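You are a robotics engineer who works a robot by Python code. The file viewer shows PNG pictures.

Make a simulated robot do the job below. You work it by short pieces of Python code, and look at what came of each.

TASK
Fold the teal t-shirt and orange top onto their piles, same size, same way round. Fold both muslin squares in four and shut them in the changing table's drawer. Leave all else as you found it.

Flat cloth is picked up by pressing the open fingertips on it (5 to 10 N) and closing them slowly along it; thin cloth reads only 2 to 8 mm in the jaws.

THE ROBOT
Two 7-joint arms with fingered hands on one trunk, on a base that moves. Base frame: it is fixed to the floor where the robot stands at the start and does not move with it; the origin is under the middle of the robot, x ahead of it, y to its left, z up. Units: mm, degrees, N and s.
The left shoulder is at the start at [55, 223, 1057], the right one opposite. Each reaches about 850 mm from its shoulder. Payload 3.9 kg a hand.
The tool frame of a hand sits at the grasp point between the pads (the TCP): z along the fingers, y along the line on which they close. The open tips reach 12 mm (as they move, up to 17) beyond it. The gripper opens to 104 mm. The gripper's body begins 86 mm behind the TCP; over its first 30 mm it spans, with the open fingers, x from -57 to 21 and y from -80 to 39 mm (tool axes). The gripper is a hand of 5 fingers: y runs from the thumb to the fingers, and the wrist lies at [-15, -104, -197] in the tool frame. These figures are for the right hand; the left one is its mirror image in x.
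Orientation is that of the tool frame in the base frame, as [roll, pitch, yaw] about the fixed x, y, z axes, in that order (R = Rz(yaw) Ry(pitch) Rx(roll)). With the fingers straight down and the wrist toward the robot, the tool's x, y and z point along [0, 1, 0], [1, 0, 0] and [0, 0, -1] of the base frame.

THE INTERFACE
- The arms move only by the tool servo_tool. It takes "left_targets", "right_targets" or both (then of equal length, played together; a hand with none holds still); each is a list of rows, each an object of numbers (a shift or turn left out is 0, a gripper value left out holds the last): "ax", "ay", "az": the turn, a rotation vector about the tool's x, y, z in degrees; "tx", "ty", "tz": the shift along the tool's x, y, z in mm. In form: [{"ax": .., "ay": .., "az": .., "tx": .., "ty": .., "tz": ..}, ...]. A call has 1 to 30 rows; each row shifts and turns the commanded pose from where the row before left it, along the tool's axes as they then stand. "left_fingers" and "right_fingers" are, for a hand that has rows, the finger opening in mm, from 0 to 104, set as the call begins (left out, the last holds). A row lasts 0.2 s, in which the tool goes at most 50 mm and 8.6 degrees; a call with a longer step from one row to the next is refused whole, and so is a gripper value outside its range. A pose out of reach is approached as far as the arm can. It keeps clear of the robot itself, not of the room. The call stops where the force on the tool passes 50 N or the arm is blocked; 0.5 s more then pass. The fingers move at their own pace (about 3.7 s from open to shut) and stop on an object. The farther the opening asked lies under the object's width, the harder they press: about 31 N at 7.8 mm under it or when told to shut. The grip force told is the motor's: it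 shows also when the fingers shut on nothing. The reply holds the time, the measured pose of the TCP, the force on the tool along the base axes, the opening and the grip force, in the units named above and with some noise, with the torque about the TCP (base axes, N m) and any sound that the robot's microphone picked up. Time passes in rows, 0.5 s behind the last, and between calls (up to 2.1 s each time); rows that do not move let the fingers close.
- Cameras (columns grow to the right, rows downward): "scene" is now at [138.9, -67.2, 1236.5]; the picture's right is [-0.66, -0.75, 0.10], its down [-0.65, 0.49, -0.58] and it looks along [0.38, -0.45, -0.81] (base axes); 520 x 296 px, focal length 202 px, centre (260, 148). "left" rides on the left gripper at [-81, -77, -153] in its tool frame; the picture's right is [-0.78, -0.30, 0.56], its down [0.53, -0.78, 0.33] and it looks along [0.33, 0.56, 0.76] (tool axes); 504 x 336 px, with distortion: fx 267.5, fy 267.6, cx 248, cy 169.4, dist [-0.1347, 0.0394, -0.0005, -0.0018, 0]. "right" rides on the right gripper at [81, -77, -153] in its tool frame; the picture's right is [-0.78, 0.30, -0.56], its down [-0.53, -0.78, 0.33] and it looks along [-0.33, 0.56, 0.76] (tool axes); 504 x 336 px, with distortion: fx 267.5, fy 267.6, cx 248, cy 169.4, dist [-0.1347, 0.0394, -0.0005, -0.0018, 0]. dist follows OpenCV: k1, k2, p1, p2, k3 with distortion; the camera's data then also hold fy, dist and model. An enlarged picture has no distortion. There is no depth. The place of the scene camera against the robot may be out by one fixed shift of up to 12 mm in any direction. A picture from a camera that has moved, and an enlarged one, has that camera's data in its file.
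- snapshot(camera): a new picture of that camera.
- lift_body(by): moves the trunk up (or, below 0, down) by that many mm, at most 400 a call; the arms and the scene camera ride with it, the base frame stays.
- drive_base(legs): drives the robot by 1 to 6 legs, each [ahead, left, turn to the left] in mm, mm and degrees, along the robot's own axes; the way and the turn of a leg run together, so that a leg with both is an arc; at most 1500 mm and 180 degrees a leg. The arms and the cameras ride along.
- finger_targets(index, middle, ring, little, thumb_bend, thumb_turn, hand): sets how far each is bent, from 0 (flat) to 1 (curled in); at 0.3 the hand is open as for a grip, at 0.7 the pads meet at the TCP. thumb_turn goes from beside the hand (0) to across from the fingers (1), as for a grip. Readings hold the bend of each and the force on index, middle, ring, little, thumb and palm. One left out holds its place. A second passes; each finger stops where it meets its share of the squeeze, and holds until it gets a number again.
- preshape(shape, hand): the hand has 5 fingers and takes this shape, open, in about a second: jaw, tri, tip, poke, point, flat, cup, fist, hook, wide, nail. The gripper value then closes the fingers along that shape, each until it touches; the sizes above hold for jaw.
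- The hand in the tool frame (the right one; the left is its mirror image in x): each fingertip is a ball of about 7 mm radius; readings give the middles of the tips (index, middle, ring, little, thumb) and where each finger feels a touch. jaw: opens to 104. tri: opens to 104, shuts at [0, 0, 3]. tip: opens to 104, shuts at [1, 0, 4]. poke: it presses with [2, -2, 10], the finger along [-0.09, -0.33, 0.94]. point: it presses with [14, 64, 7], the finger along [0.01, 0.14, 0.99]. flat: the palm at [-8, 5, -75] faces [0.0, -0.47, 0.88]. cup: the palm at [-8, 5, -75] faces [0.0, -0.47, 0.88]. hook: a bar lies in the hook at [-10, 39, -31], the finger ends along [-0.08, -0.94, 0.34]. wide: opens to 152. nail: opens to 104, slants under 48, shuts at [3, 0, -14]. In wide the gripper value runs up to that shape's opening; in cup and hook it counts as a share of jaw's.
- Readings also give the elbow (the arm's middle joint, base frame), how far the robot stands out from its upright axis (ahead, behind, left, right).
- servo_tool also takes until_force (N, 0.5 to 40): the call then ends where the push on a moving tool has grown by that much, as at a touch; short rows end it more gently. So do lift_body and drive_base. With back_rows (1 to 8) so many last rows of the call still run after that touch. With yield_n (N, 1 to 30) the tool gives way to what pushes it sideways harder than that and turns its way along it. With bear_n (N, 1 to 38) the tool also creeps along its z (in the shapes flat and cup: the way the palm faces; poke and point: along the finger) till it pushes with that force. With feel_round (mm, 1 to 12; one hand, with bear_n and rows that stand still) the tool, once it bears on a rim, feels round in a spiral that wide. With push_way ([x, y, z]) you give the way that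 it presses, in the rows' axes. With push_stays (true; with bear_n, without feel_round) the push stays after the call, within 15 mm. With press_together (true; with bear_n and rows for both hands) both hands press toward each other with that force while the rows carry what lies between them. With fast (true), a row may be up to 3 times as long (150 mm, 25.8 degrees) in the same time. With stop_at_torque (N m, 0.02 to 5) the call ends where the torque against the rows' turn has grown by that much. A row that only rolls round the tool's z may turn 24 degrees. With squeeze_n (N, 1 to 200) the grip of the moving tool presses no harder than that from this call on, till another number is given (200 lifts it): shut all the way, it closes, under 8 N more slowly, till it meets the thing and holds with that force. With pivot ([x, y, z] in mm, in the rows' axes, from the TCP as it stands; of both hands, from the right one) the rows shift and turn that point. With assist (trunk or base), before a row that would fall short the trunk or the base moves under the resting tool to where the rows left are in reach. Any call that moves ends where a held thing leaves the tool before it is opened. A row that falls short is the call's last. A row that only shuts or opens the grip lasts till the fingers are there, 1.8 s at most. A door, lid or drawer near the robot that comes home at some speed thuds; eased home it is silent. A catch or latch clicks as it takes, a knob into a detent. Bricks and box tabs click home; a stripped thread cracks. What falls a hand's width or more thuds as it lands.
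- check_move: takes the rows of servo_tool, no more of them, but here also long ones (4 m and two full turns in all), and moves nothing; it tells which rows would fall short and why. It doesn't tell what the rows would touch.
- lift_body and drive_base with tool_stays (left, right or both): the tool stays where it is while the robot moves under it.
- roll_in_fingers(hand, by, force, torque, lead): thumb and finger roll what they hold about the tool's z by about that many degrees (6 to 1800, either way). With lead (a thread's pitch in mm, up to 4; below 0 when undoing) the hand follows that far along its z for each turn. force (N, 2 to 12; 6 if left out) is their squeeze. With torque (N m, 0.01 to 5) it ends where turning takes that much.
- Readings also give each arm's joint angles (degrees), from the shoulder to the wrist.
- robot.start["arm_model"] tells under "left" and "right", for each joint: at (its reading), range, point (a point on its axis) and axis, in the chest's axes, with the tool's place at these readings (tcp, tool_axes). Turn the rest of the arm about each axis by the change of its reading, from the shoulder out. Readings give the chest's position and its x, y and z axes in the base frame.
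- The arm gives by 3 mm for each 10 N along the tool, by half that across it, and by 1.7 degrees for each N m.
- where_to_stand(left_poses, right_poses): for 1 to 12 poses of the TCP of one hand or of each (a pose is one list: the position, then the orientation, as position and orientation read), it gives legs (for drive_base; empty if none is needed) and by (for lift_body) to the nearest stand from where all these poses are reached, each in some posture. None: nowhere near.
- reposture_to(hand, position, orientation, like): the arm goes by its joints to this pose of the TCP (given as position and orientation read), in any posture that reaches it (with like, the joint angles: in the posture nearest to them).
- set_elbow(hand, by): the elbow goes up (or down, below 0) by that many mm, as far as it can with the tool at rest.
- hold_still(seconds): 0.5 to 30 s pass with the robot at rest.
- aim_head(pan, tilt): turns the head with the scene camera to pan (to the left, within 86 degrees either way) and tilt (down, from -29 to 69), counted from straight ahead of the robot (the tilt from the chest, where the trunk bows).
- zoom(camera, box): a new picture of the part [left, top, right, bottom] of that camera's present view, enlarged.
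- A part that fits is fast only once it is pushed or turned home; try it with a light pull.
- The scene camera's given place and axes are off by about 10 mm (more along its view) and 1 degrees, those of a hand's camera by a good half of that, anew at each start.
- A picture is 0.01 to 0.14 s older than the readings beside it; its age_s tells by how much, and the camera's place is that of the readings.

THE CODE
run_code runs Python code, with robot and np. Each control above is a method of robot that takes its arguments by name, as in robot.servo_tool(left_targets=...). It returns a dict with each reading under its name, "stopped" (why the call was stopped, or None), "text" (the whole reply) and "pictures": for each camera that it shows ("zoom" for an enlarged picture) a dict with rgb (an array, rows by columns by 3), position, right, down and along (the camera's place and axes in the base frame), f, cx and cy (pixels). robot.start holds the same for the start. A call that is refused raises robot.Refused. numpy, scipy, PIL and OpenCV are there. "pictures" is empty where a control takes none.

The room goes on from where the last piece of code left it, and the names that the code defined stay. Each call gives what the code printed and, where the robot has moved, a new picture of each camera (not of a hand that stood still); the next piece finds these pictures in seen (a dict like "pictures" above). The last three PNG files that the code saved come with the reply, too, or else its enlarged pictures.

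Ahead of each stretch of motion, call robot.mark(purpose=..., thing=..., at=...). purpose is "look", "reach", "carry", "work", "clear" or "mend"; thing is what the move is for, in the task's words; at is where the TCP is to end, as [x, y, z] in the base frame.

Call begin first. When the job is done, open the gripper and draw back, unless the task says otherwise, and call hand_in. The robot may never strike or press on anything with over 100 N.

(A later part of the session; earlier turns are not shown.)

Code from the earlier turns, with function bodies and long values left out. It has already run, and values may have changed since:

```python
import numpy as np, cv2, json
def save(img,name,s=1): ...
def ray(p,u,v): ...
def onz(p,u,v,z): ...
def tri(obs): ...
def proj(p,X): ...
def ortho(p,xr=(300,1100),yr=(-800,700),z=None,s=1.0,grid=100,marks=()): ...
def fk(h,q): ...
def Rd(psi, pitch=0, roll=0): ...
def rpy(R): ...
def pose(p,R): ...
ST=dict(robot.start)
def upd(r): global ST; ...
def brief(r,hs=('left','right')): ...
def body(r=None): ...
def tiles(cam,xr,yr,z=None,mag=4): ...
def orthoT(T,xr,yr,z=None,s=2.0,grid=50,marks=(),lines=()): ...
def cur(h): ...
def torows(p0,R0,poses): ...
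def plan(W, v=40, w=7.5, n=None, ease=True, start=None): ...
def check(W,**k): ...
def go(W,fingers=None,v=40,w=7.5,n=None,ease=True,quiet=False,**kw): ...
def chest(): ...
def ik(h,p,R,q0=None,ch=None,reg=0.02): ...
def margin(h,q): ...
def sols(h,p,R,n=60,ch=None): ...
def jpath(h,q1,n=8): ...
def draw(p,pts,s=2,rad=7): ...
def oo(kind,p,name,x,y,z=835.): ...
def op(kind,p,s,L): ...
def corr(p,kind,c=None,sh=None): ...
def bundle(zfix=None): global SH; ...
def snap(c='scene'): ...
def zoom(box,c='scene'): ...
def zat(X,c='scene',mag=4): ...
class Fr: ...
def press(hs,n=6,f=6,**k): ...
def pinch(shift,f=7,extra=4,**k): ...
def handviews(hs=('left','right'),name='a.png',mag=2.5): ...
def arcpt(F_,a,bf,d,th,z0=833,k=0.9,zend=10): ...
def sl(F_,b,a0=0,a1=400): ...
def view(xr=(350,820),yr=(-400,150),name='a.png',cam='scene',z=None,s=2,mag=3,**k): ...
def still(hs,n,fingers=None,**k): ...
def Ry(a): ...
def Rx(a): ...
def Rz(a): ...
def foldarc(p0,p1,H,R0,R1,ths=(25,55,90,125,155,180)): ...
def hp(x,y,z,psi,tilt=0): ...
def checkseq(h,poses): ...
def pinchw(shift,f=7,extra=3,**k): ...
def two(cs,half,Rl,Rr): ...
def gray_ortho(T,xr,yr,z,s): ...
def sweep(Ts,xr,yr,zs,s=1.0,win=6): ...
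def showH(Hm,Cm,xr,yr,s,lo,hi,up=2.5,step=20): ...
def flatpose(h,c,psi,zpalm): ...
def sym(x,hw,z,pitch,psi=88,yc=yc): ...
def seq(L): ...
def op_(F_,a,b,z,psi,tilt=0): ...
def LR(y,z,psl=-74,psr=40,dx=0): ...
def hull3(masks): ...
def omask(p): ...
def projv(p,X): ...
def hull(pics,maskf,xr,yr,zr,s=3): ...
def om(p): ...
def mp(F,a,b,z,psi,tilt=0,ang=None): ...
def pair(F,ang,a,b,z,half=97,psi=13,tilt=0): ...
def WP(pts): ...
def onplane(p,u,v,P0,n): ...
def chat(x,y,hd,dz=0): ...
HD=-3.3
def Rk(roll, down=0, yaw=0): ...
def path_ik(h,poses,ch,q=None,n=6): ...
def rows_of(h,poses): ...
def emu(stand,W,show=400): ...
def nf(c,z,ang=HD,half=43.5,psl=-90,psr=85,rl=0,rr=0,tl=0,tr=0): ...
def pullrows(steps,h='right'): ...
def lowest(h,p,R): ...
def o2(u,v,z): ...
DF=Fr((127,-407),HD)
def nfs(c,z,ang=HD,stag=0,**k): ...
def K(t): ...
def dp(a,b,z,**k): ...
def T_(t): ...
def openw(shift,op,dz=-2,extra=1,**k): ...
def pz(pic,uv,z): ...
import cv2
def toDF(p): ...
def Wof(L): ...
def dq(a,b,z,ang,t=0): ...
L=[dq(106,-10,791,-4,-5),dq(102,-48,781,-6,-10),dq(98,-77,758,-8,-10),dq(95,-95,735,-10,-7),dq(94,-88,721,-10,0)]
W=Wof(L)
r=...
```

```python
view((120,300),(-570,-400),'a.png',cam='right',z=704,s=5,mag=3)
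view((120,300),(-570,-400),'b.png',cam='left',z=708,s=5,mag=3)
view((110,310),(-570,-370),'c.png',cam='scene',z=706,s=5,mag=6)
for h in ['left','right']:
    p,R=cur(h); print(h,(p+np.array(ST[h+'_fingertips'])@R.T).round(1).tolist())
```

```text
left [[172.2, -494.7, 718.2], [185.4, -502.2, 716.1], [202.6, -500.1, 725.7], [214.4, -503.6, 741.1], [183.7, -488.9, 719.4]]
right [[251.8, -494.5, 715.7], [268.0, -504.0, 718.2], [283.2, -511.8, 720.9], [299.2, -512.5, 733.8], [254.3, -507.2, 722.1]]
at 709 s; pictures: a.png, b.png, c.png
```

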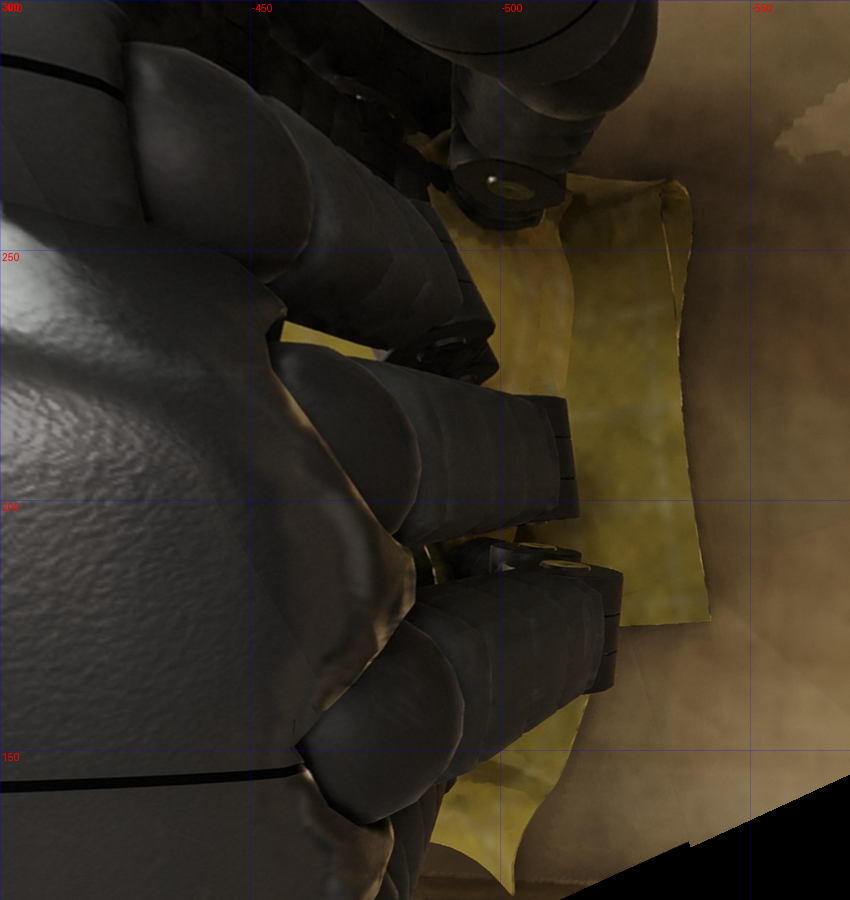

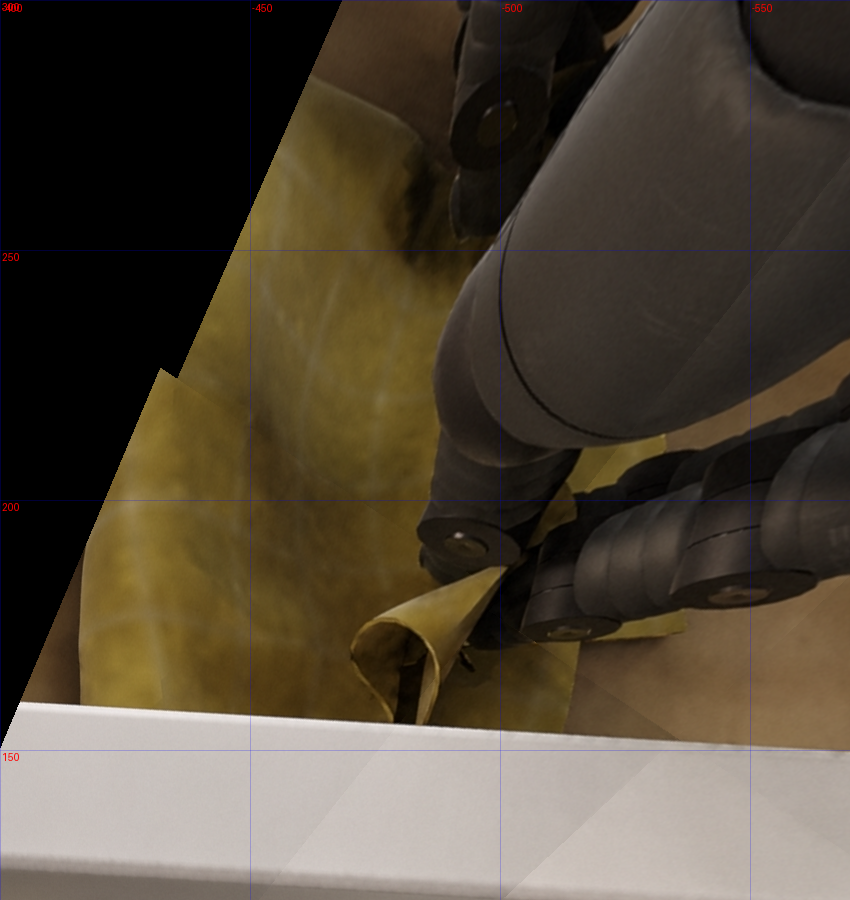

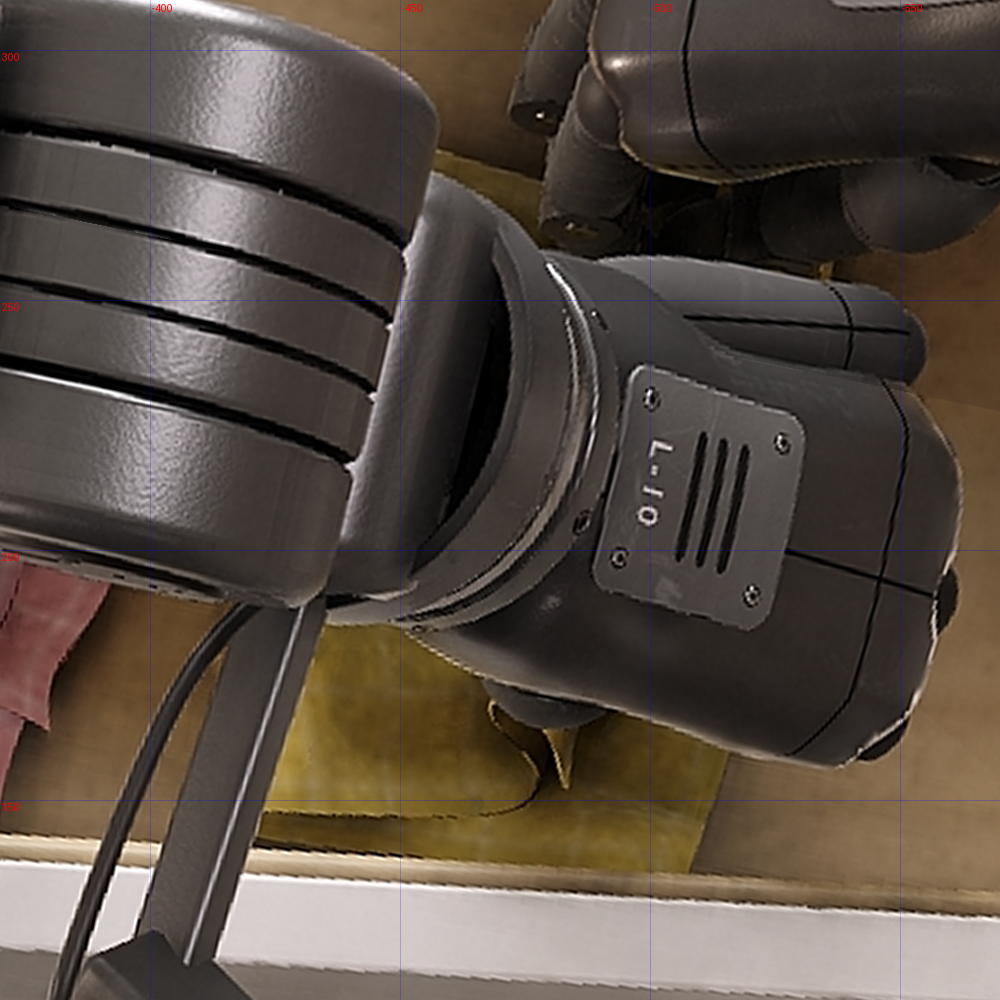

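```python
pl,Rl=cur('left');pr,Rr=cur('right')
d=np.array([-4,4,-2.5])
r=go({'left':[(pl+d,Rl)],'right':[(pr+d,Rr)]},n=2)
ax=np.array([np.sin(np.radians(10)),np.cos(np.radians(10)),0])
robot.mark(purpose='clear',thing='yellow muslin square',at=(pl+d-18*ax+[8,0,40]).round().tolist())
if abs(r['left_ft_force'][0])<3:
    r=openw({'left':-18*ax,'right':-17*ax},{'left':38,'right':36},dz=-1.5)
    handviews(name='a.png',mag=1.6)
```

```text
t=710.2 stop=None
 l p=[170.7, -490.5, 719.8] o=[180.0, -9.6, -10.2] F=[0.3, -1.1, 1.8] open=0.0 gf=14.2 q=[49, 10, -105, 96, 32, -40, 5] el=[213.0, -95.0, 1000.0]
 r p=[251.6, -503.8, 719.1] o=[-179.9, 0.1, 167.1] F=[-0.5, -0.8, 0.4] open=1.0 gf=30.8 q=[22, 47, -58, 102, 70, -47, -47] el=[24.0, -798.0, 1006.0]
 left joints allow a turn about the tool's z of: [90.0, -80.0]
 right joints allow a turn about the tool's z of: [90.0, -180.0]
t=712.0 stop=None
 l p=[167.5, -508.3, 717.5] o=[-179.9, -9.5, -10.2] F=[0.2, -0.7, 0.3] open=39.8 gf=0.2 q=[48, 7, -104, 94, 32, -41, 5] el=[211.0, -112.0, 996.0]
 r p=[249.1, -520.4, 717.9] o=[180.0, 0.1, 167.1] F=[-0.4, -0.6, -0.3] open=36.0 gf=0.1 q=[21, 50, -57, 102, 73, -46, -50] el=[18.0, -806.0, 1013.0]
 left joints allow a turn about the tool's z of: [90.0, -80.0]
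 right joints allow a turn about the tool's z of: [90.0, -180.0]
   left [0.0, 0.0, 0.1, 0.0, 0.0, 0.0] [[-5.9, 25.7, 3.4], [11.0, 25.5, 4.0], [27.3, 26.8, -0.2], [42.4, 28.4, -12.0], [-0.5, -27.2, 3.5]]
   right [0.0, 0.0, 0.0, 0.0, 0.0, 0.0] [[5.7, 26.1, 4.3], [-10.8, 25.3, 4.0], [-28.0, 26.0, 0.2], [-43.2, 26.6, -11.5], [-0.2, -26.2, 3.3]]
at 712 s; pictures: scene, right, left, a.png
```

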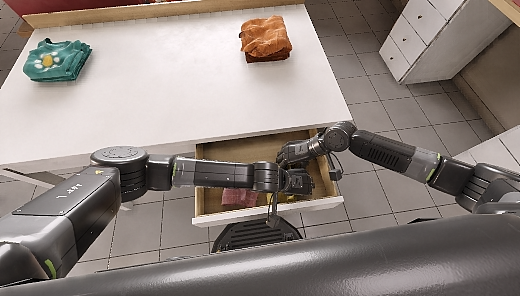

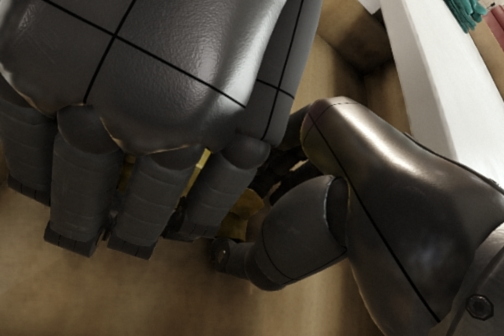

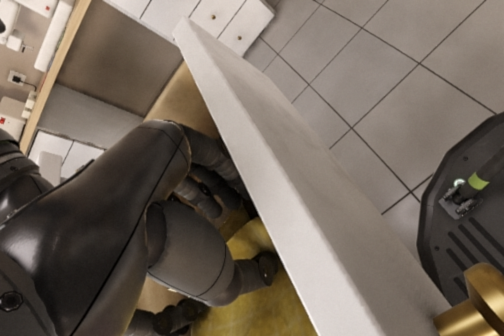

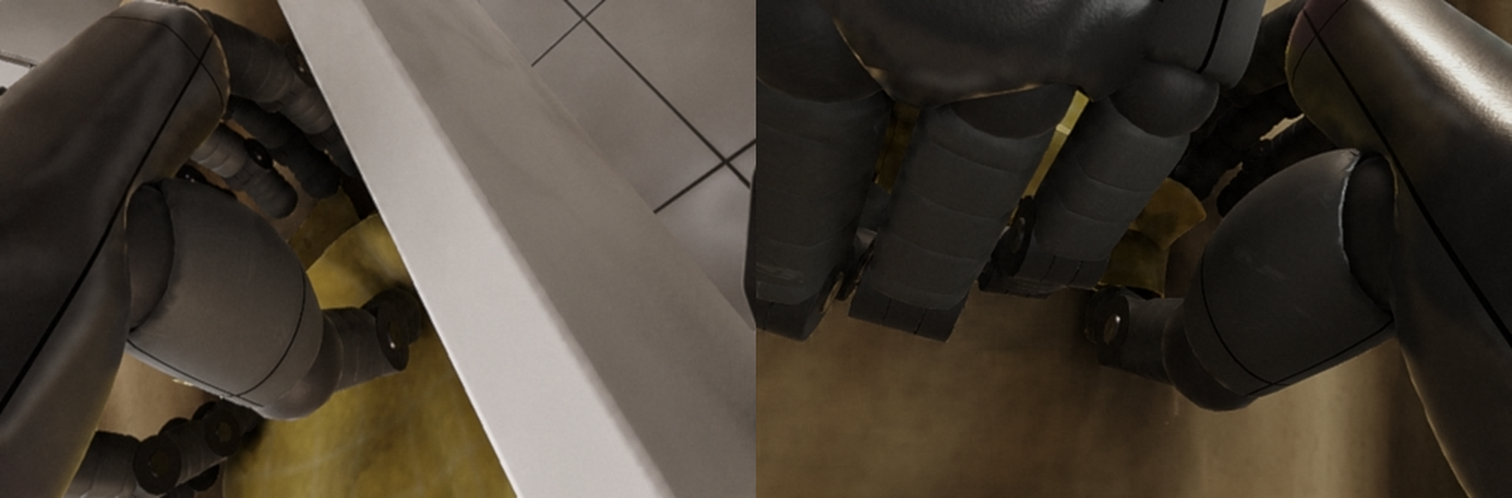

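```python
pl,Rl=cur('left');pr,Rr=cur('right')
W={'left':[(pl+[4,0,40],Rl),(np.array([195,-500,800.]),Rd(-90+HD-3,0)@np.eye(3))],'right':[(pr+[4,0,42],Rr),(np.array([275,-575,850.]),Rr)]}
W['left'][1]=(np.array([192,-492,800.]),Rl)
r=check(W,v=25)
if 'every row' in r['text']:
    r=go(W,v=22)
    view((110,310),(-570,-390),'a.png',cam='right',z=708,s=5,mag=3)
    view((110,310),(-570,-390),'b.png',cam='left',z=708,s=5,mag=3)
    view((110,310),(-570,-370),'c.png',cam='scene',z=708,s=5,mag=6)
```

```text
8 rows: every row is in reach
left fingertips at the last pose, as now bent (base frame): [[182.0, -516.0, 795.0], [198.0, -519.0, 798.0], [214.0, -523.0, 805.0], [226.0, -526.0, 819.0], [197.0, -465.0, 797.0]]
right fingertips at the last pose, as now bent (base frame): [[274.0, -549.0, 846.0], [291.0, -553.0, 846.0], [307.0, -555.0, 850.0], [322.0, -558.0, 862.0], [268.0, -600.0, 847.0]]
t=714.8 stop=None
 l p=[191.7, -491.9, 799.9] o=[180.0, -9.5, -10.2] F=[-0.2, -0.9, 0.3] open=39.8 gf=0.1 q=[58, 11, -101, 106, 41, -48, 6] el=[246.0, -89.0, 1040.0]
 r p=[274.7, -574.0, 848.7] o=[-179.9, 0.1, 167.1] F=[-0.3, -0.5, -0.4] open=36.0 gf=0.1 q=[29, 62, -48, 113, 87, -58, -47] el=[19.0, -851.0, 1080.0]
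 left joints allow a turn about the tool's z of: [110.0, -100.0]
 right joints allow a turn about the tool's z of: [150.0, -170.0]
at 715 s; pictures: scene, right, left, a.png, b.png, c.png
```

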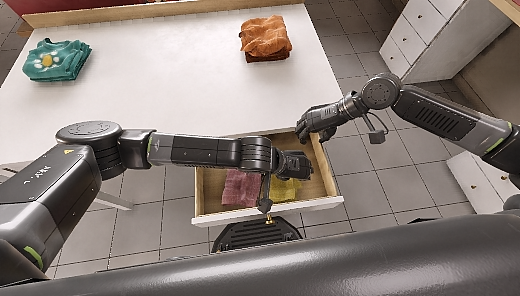

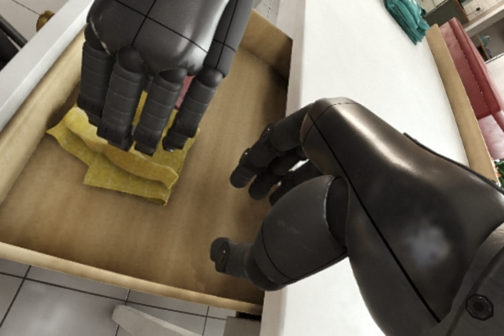

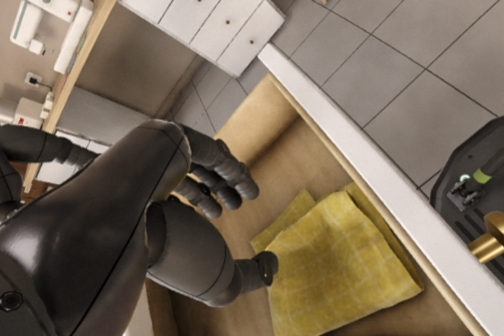

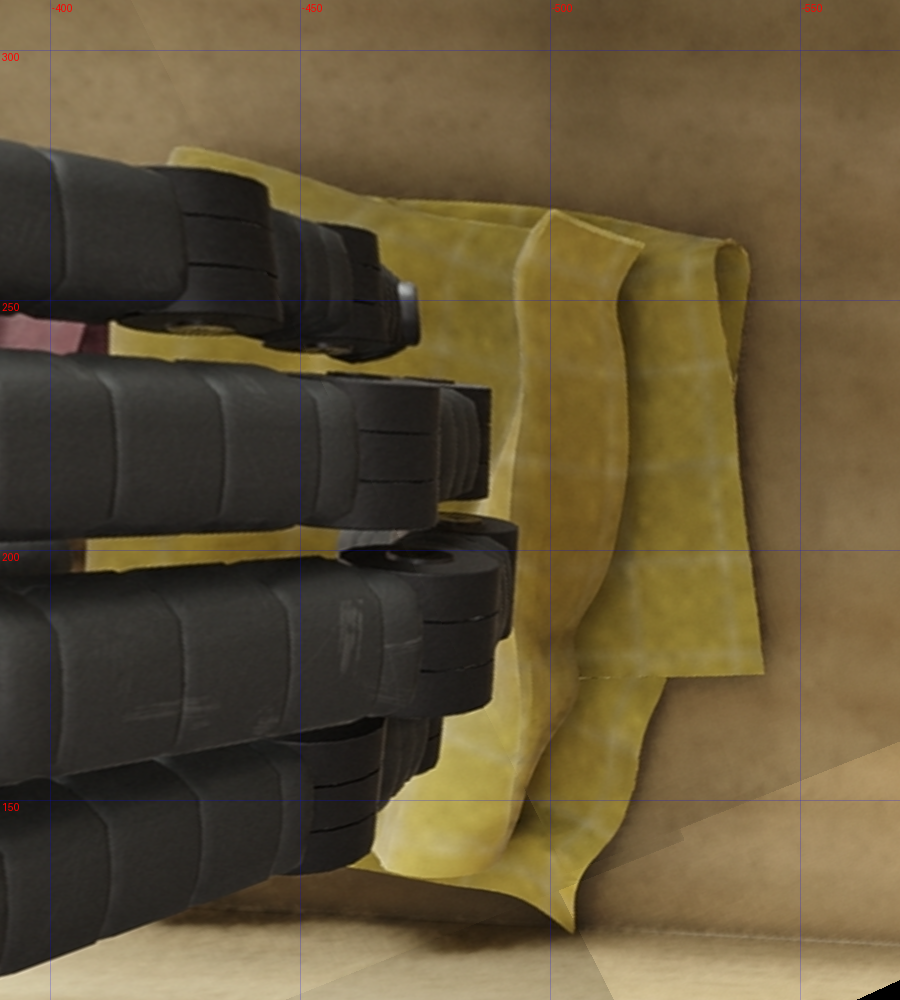

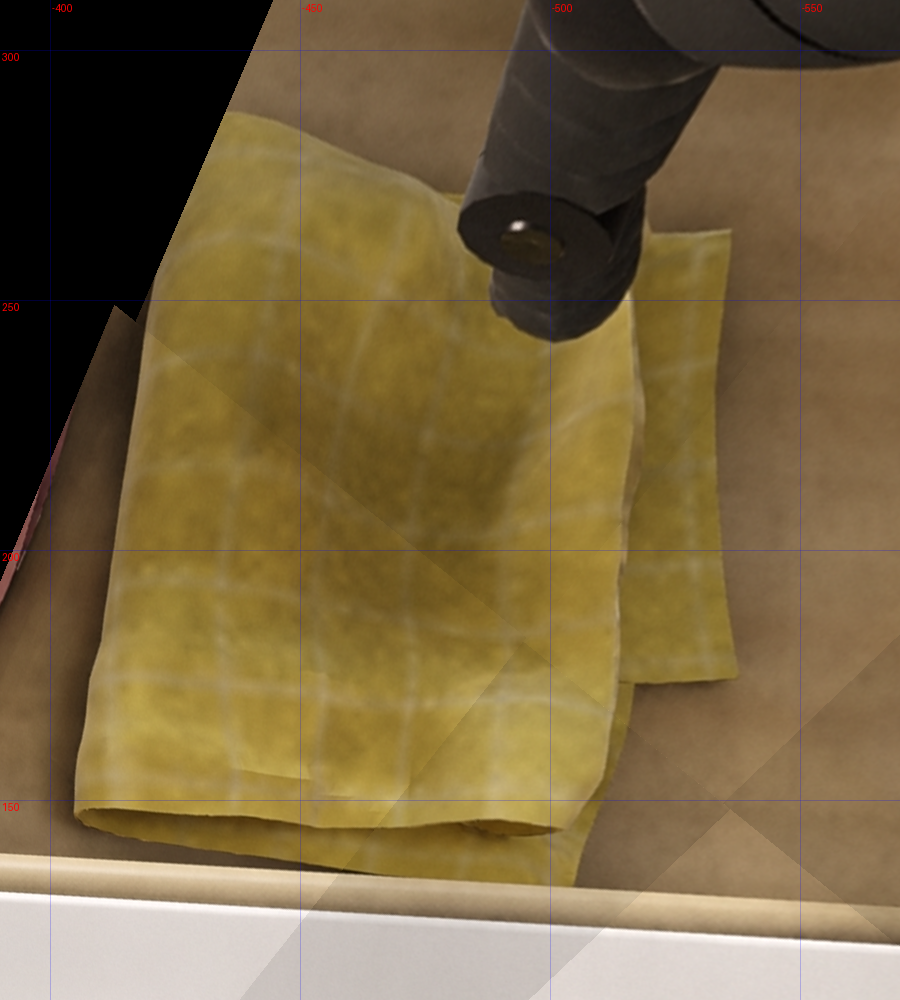

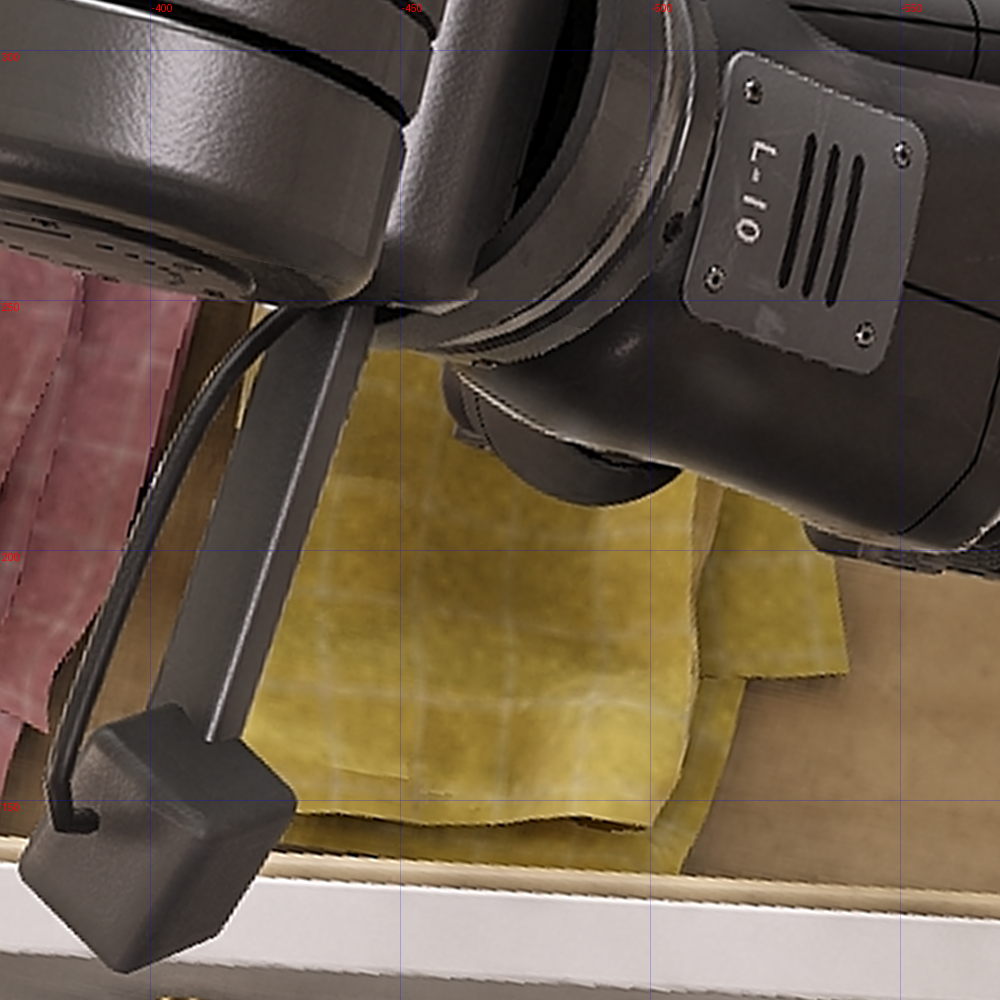

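```python
r1=zat(np.array([185,-505,712.]),'right',3.6); save(r1['rgb'],'a.png',2.4)
l1=zat(np.array([165,-490,712.]),'left',4); save(l1['rgb'],'b.png',2.2)
s1=zat(np.array([165,-490,712.]),'scene',6); save(s1['rgb'],'c.png',2)
```

```text
at 715 s; pictures: a.png, b.png, c.png
```

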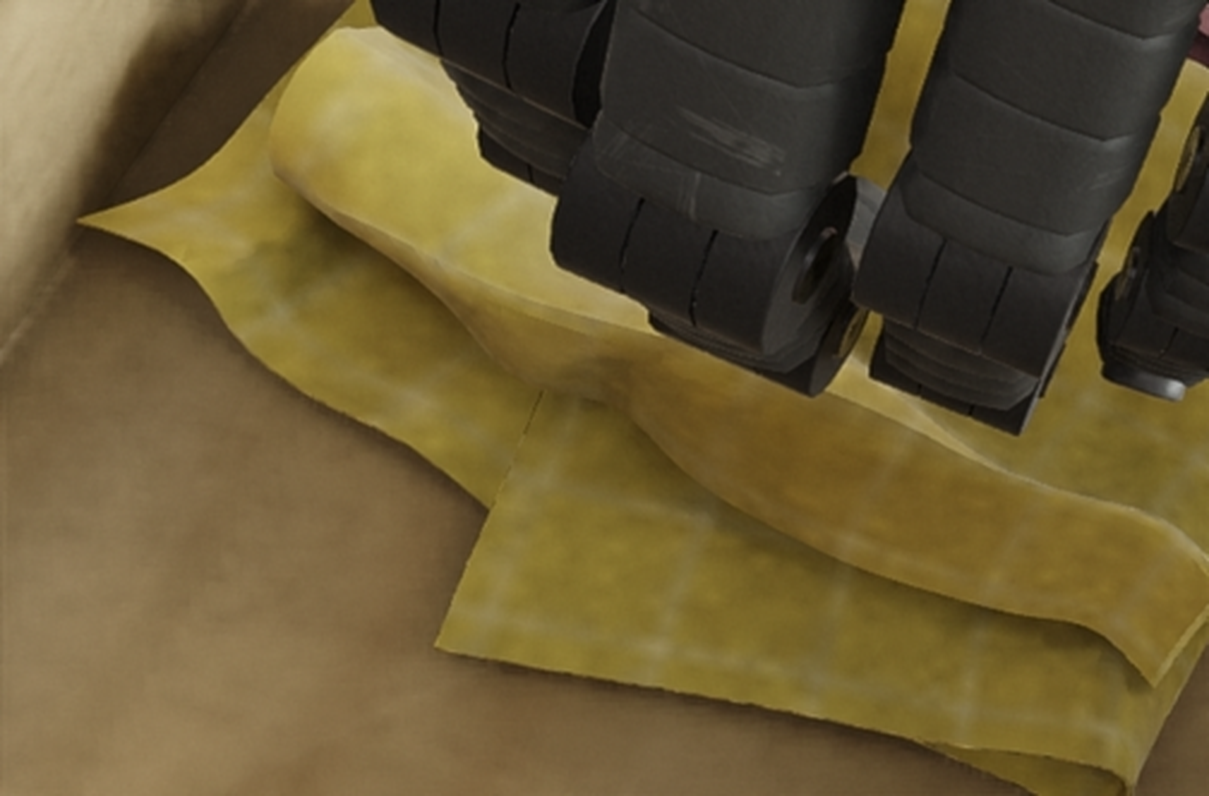

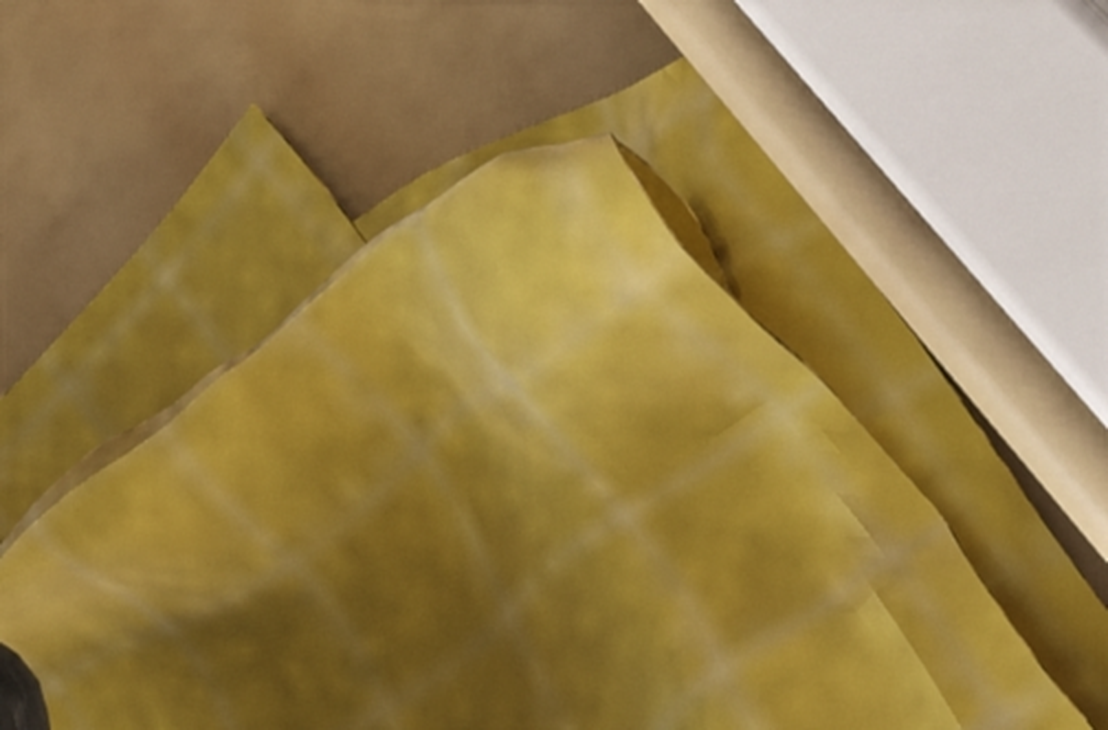

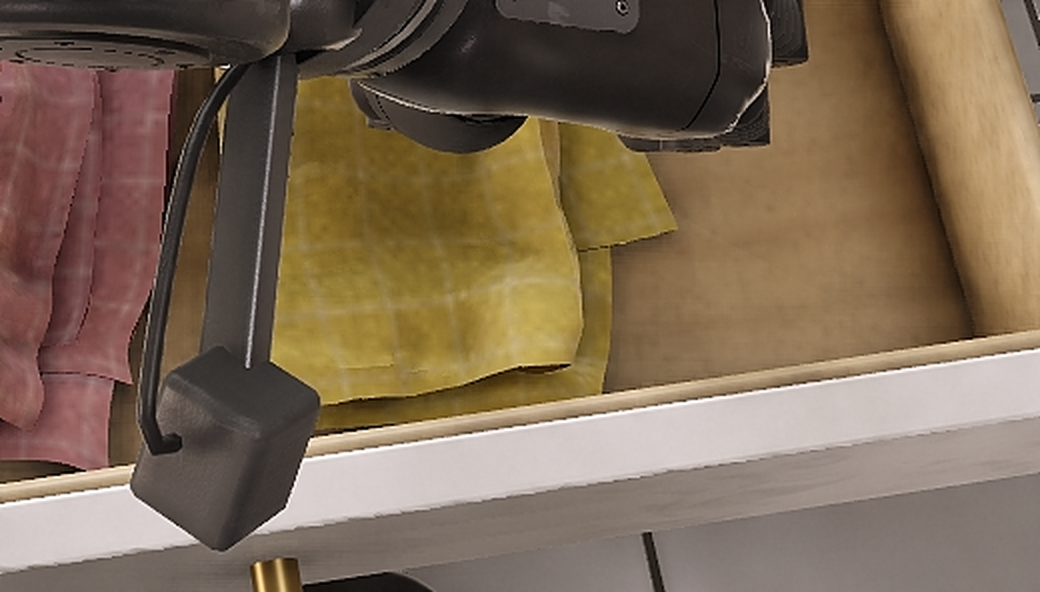

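```python
def Rleft(rl,tl,ang=HD): return nf((0,0),0,ang,rl=rl,tl=tl)[0][1]
Rt=Rleft(3,-17)
it=np.array([-6,59,3.])
tipS=np.array([183.5,-534,716.])
pS=tipS-Rt@it
print(pS, 'thumb',pS+Rt@[0,-60,2],'middle',pS+Rt@[11,59,4],'ring',pS+Rt@[28,60,0])
W={'left':[(pS+[3,-3,35],Rt),(pS+[0,0,6],Rt)]}
r=check(W,v=20)
print(cur('right')[0])
```

```text
[ 191.62803486 -478.8315375   736.40528841] thumb [ 194.14798168 -420.91753498  752.01356123] middle [ 200.51534783 -534.68824147  715.93471708] ring [ 217.15694196 -537.77711213  720.35243401]
5 rows: every row is in reach
left fingertips at the last pose, as now bent (base frame): [[185.0, -502.0, 731.0], [202.0, -502.0, 732.0], [219.0, -506.0, 736.0], [233.0, -511.0, 748.0], [193.0, -452.0, 748.0]]
[ 274.7 -574.   848.7]
at 715 s; pictures: scene
```

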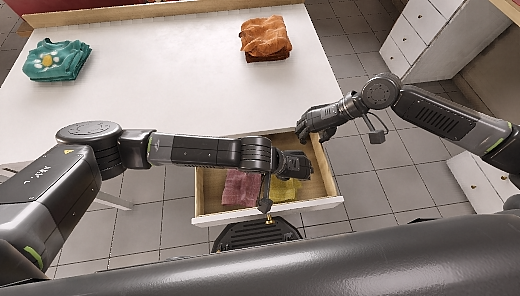

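```python
it=np.array([-6,47,3.5]); pS=tipS-Rt@it
robot.mark(purpose='mend',thing='yellow muslin square',at=pS.round().tolist())
r=go({'left':[(pS+[3,-3,38],Rt),(pS+[0,0,3],Rt)]},{'left':80},n=9)
def tipsW(h):
    p,R=cur(h); return p+np.array(ST[h+'_fingertips'])@R.T
print(tipsW('left').round(1).tolist())
def overlay(cam,X,mag,pts,name,z=703,sc=2):
    pic=zat(np.array(X,float),cam,mag); im=cv2.resize(pic['rgb'],None,fx=sc,fy=sc,interpolation=cv2.INTER_CUBIC).copy()
    for t in pts:
        t=np.array([t[0],t[1],z]); q=np.array([proj(pic,t+7*np.array([np.cos(a),np.sin(a),0])) for a in np.linspace(0,2*np.pi,24)])*sc
        cv2.polylines(im,[q.astype(np.int32)],True,(255,0,0),1); c=(np.array(proj(pic,t))*sc).astype(int); cv2.circle(im,tuple(c.tolist()),3,(255,0,0),-1)
    save(im,name,1); return pic
T=tipsW('left'); overlay('left',[175,-520,705],3,T[:2],'a.png'); overlay('right',[175,-520,705],3,T[:2],'b.png');
```

```text
t=717.1 stop=None
 l p=[191.8, -489.9, 736.0] o=[-162.7, -3.2, -3.2] F=[0.3, -0.1, 0.8] open=77.6 gf=0.1 q=[56, 0, -104, 89, 48, -59, 10] el=[237.0, -156.0, 1030.0]
 left joints allow a turn about the tool's z of: [40.0, -80.0]
[[183.9, -533.0, 718.0], [201.7, -534.0, 718.1], [217.8, -536.3, 723.0], [232.0, -541.9, 736.7], [193.9, -442.9, 747.3]]
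at 717 s; pictures: scene, left, a.png, b.png
```

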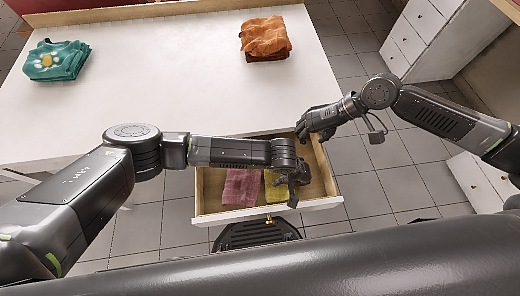

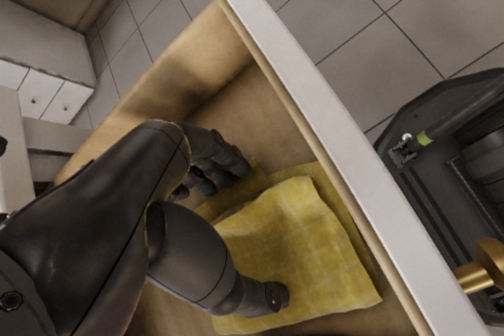

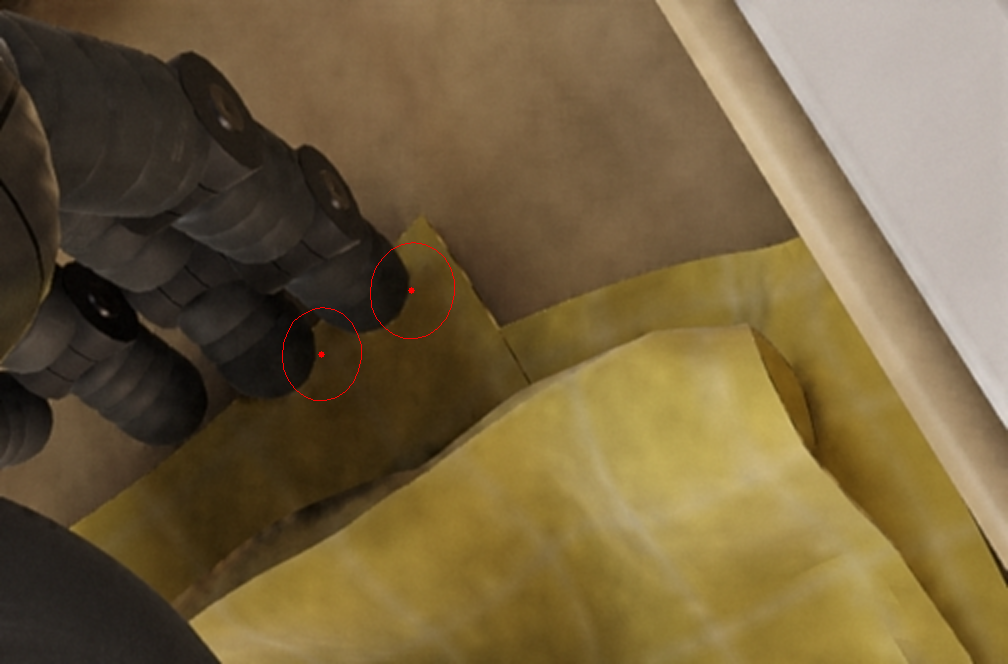

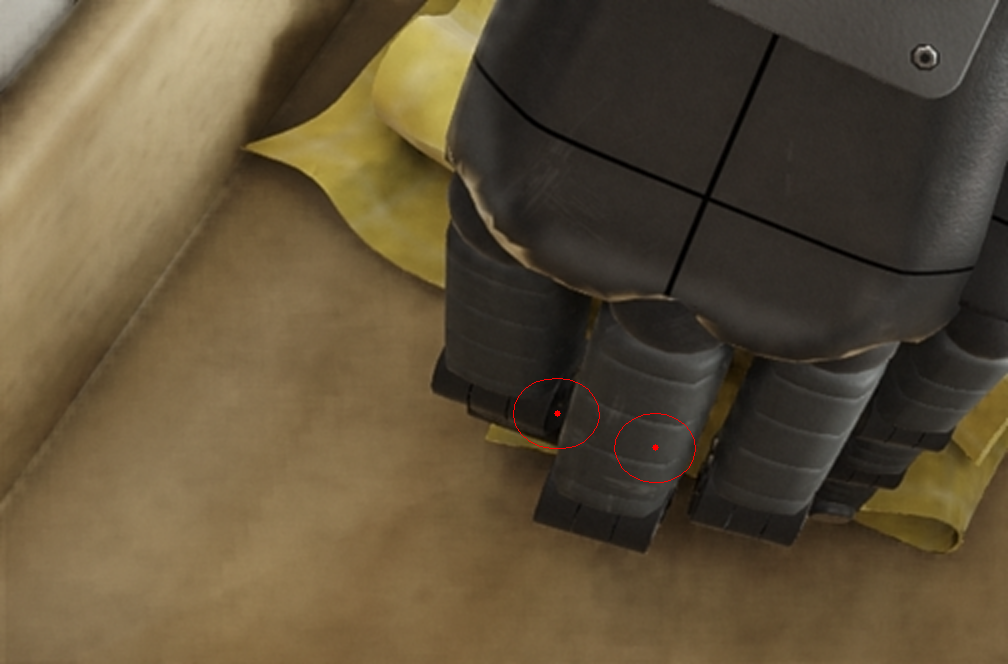

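```python
p,R=cur('left')
r=go({'left':[(p+[0,2,-6.5],R)]},n=2,quiet=True)
dn=(R.T@np.array([0,0,-1.])).tolist()
r=press(['left'],n=6,f=4.5,push_way=dn)
print(tipsW('left').round(1).tolist())
def slide(h,d,n,f,**k):
    p,R=cur(h); t=R.T@np.array([d[0],d[1],0.])/n; dn=(R.T@np.array([0,0,-1.])).tolist()
    r=upd(robot.servo_tool(**{h+'_targets':[dict(tx=float(t[0]),ty=float(t[1]),tz=float(t[2]))]*n},bear_n=f,push_way=dn,**k)); brief(r,[h]); print(r[h+'_finger forces']); return r
if r['left_ft_force'][2]>2.5:
    r=slide('left',(-32,9),9,4.5)
    print(tipsW('left').round(1).tolist())
pic=zat(np.array([165,-510,705.]),'left',2.6); save(pic['rgb'],'a.png',2)
pic=zat(np.array([190,-520,705.]),'right',2.8); save(pic['rgb'],'b.png',2)
```

```text
t=719.6 stop=None
 l p=[191.6, -489.3, 724.8] o=[-163.0, -3.2, -3.3] F=[-0.5, 0.8, 4.8] open=77.3 gf=0.1 q=[55, 0, -104, 88, 47, -58, 9] el=[233.0, -155.0, 1024.0]
 left_mean force: [-0.06, 0.1, 1.99]
 left_touch: [[-10.2, 49.7, 10.5], None, None, None, None]
 right_mean force: [-0.47, -0.61, -0.22]
 left joints allow a turn about the tool's z of: [40.0, -80.0]
   left [0.5, 0.0, 0.0, 0.0, 0.0, 0.0] [[-5.7, 45.5, 4.8], [11.0, 46.0, 3.8], [27.8, 47.2, 0.6], [43.0, 47.9, -13.1], [0.1, -48.3, 3.2]]
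[[184.5, -531.1, 706.6], [201.0, -532.8, 708.4], [217.5, -535.8, 712.0], [231.7, -541.3, 725.7], [193.8, -442.2, 735.8]]
t=721.8 stop=None
 l p=[160.3, -480.8, 725.0] o=[-163.2, -3.2, -3.2] F=[1.0, -0.4, 4.2] open=78.5 gf=0.0 q=[53, 1, -106, 93, 42, -60, 14] el=[227.0, -148.0, 1015.0]
 left_touch: [[-10.6, 50.8, 11.1], None, None, None, None]
 left joints allow a turn about the tool's z of: [50.0, -70.0]
[0.4, 0.0, 0.1, 0.0, 0.0, 0.0]
[[153.0, -524.3, 707.5], [169.4, -525.7, 707.6], [186.3, -527.3, 712.4], [200.5, -532.8, 726.1], [162.4, -433.7, 735.9]]
at 722 s; pictures: scene, left, a.png, b.png
```

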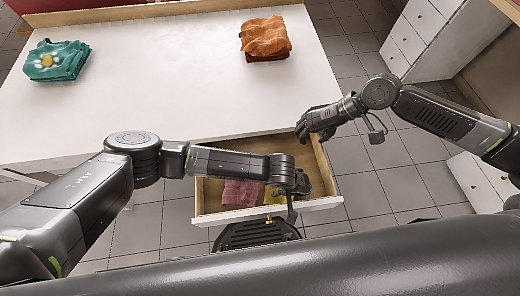

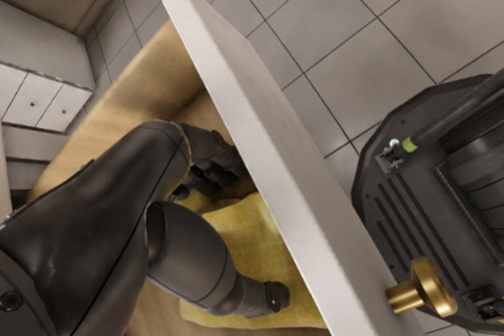

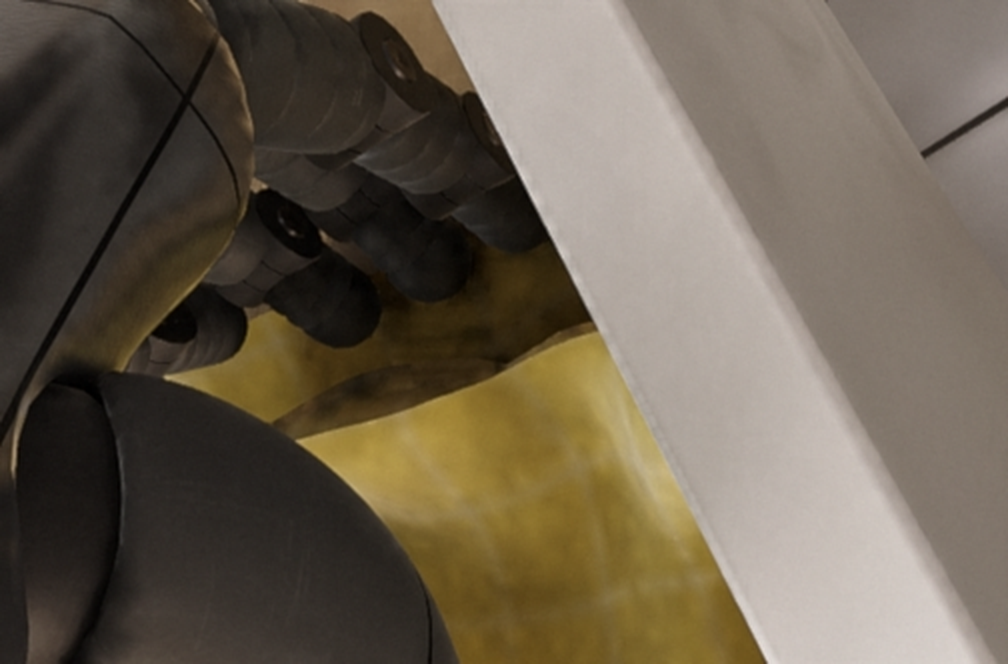

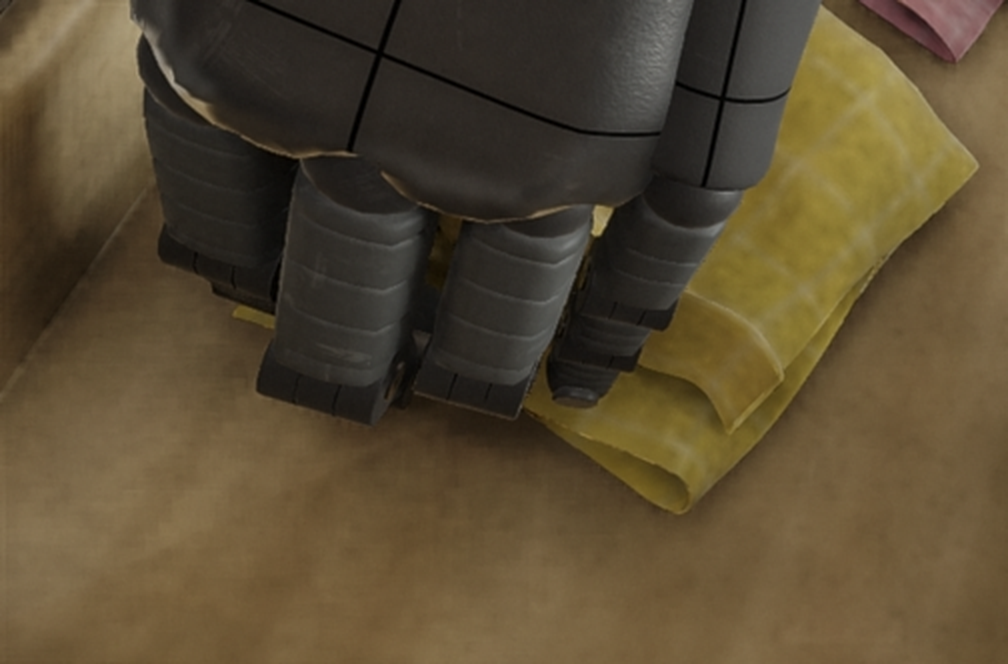

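```python
p,R=cur('left')
robot.mark(purpose='clear',thing='yellow muslin square',at=[205,-400,810])
W={'left':[(p+[4,-2,36],R),(np.array([205,-400,810.]),Rleft(3,-8))]}
r=check(W,v=25)
if 'every row' in r['text']:
    r=go(W,v=22)
    view((110,310),(-570,-390),'a.png',cam='right',z=708,s=5,mag=3)
    r1=zat(np.array([195,-480,712.]),'right',2.4); l1=zat(np.array([190,-470,712.]),'left',2.6)
    save(np.hstack([r1['rgb'],l1['rgb']]),'b.png',1.7)
    view((110,310),(-570,-370),'c.png',cam='scene',z=708,s=5,mag=6)
```

```text
7 rows: every row is in reach
left fingertips at the last pose, as now bent (base frame): [[196.0, -444.0, 798.0], [213.0, -445.0, 799.0], [229.0, -447.0, 804.0], [243.0, -451.0, 818.0], [206.0, -351.0, 813.0]]
t=724.6 stop=None
 l p=[204.1, -397.8, 808.5] o=[-171.7, -3.2, -3.3] F=[-0.2, -0.1, 0.4] open=78.5 gf=0.0 q=[61, 23, -100, 115, 49, -55, 8] el=[246.0, -24.0, 1066.0]
 left joints allow a turn about the tool's z of: [190.0, -90.0]
at 725 s; pictures: scene, left, a.png, b.png, c.png
```

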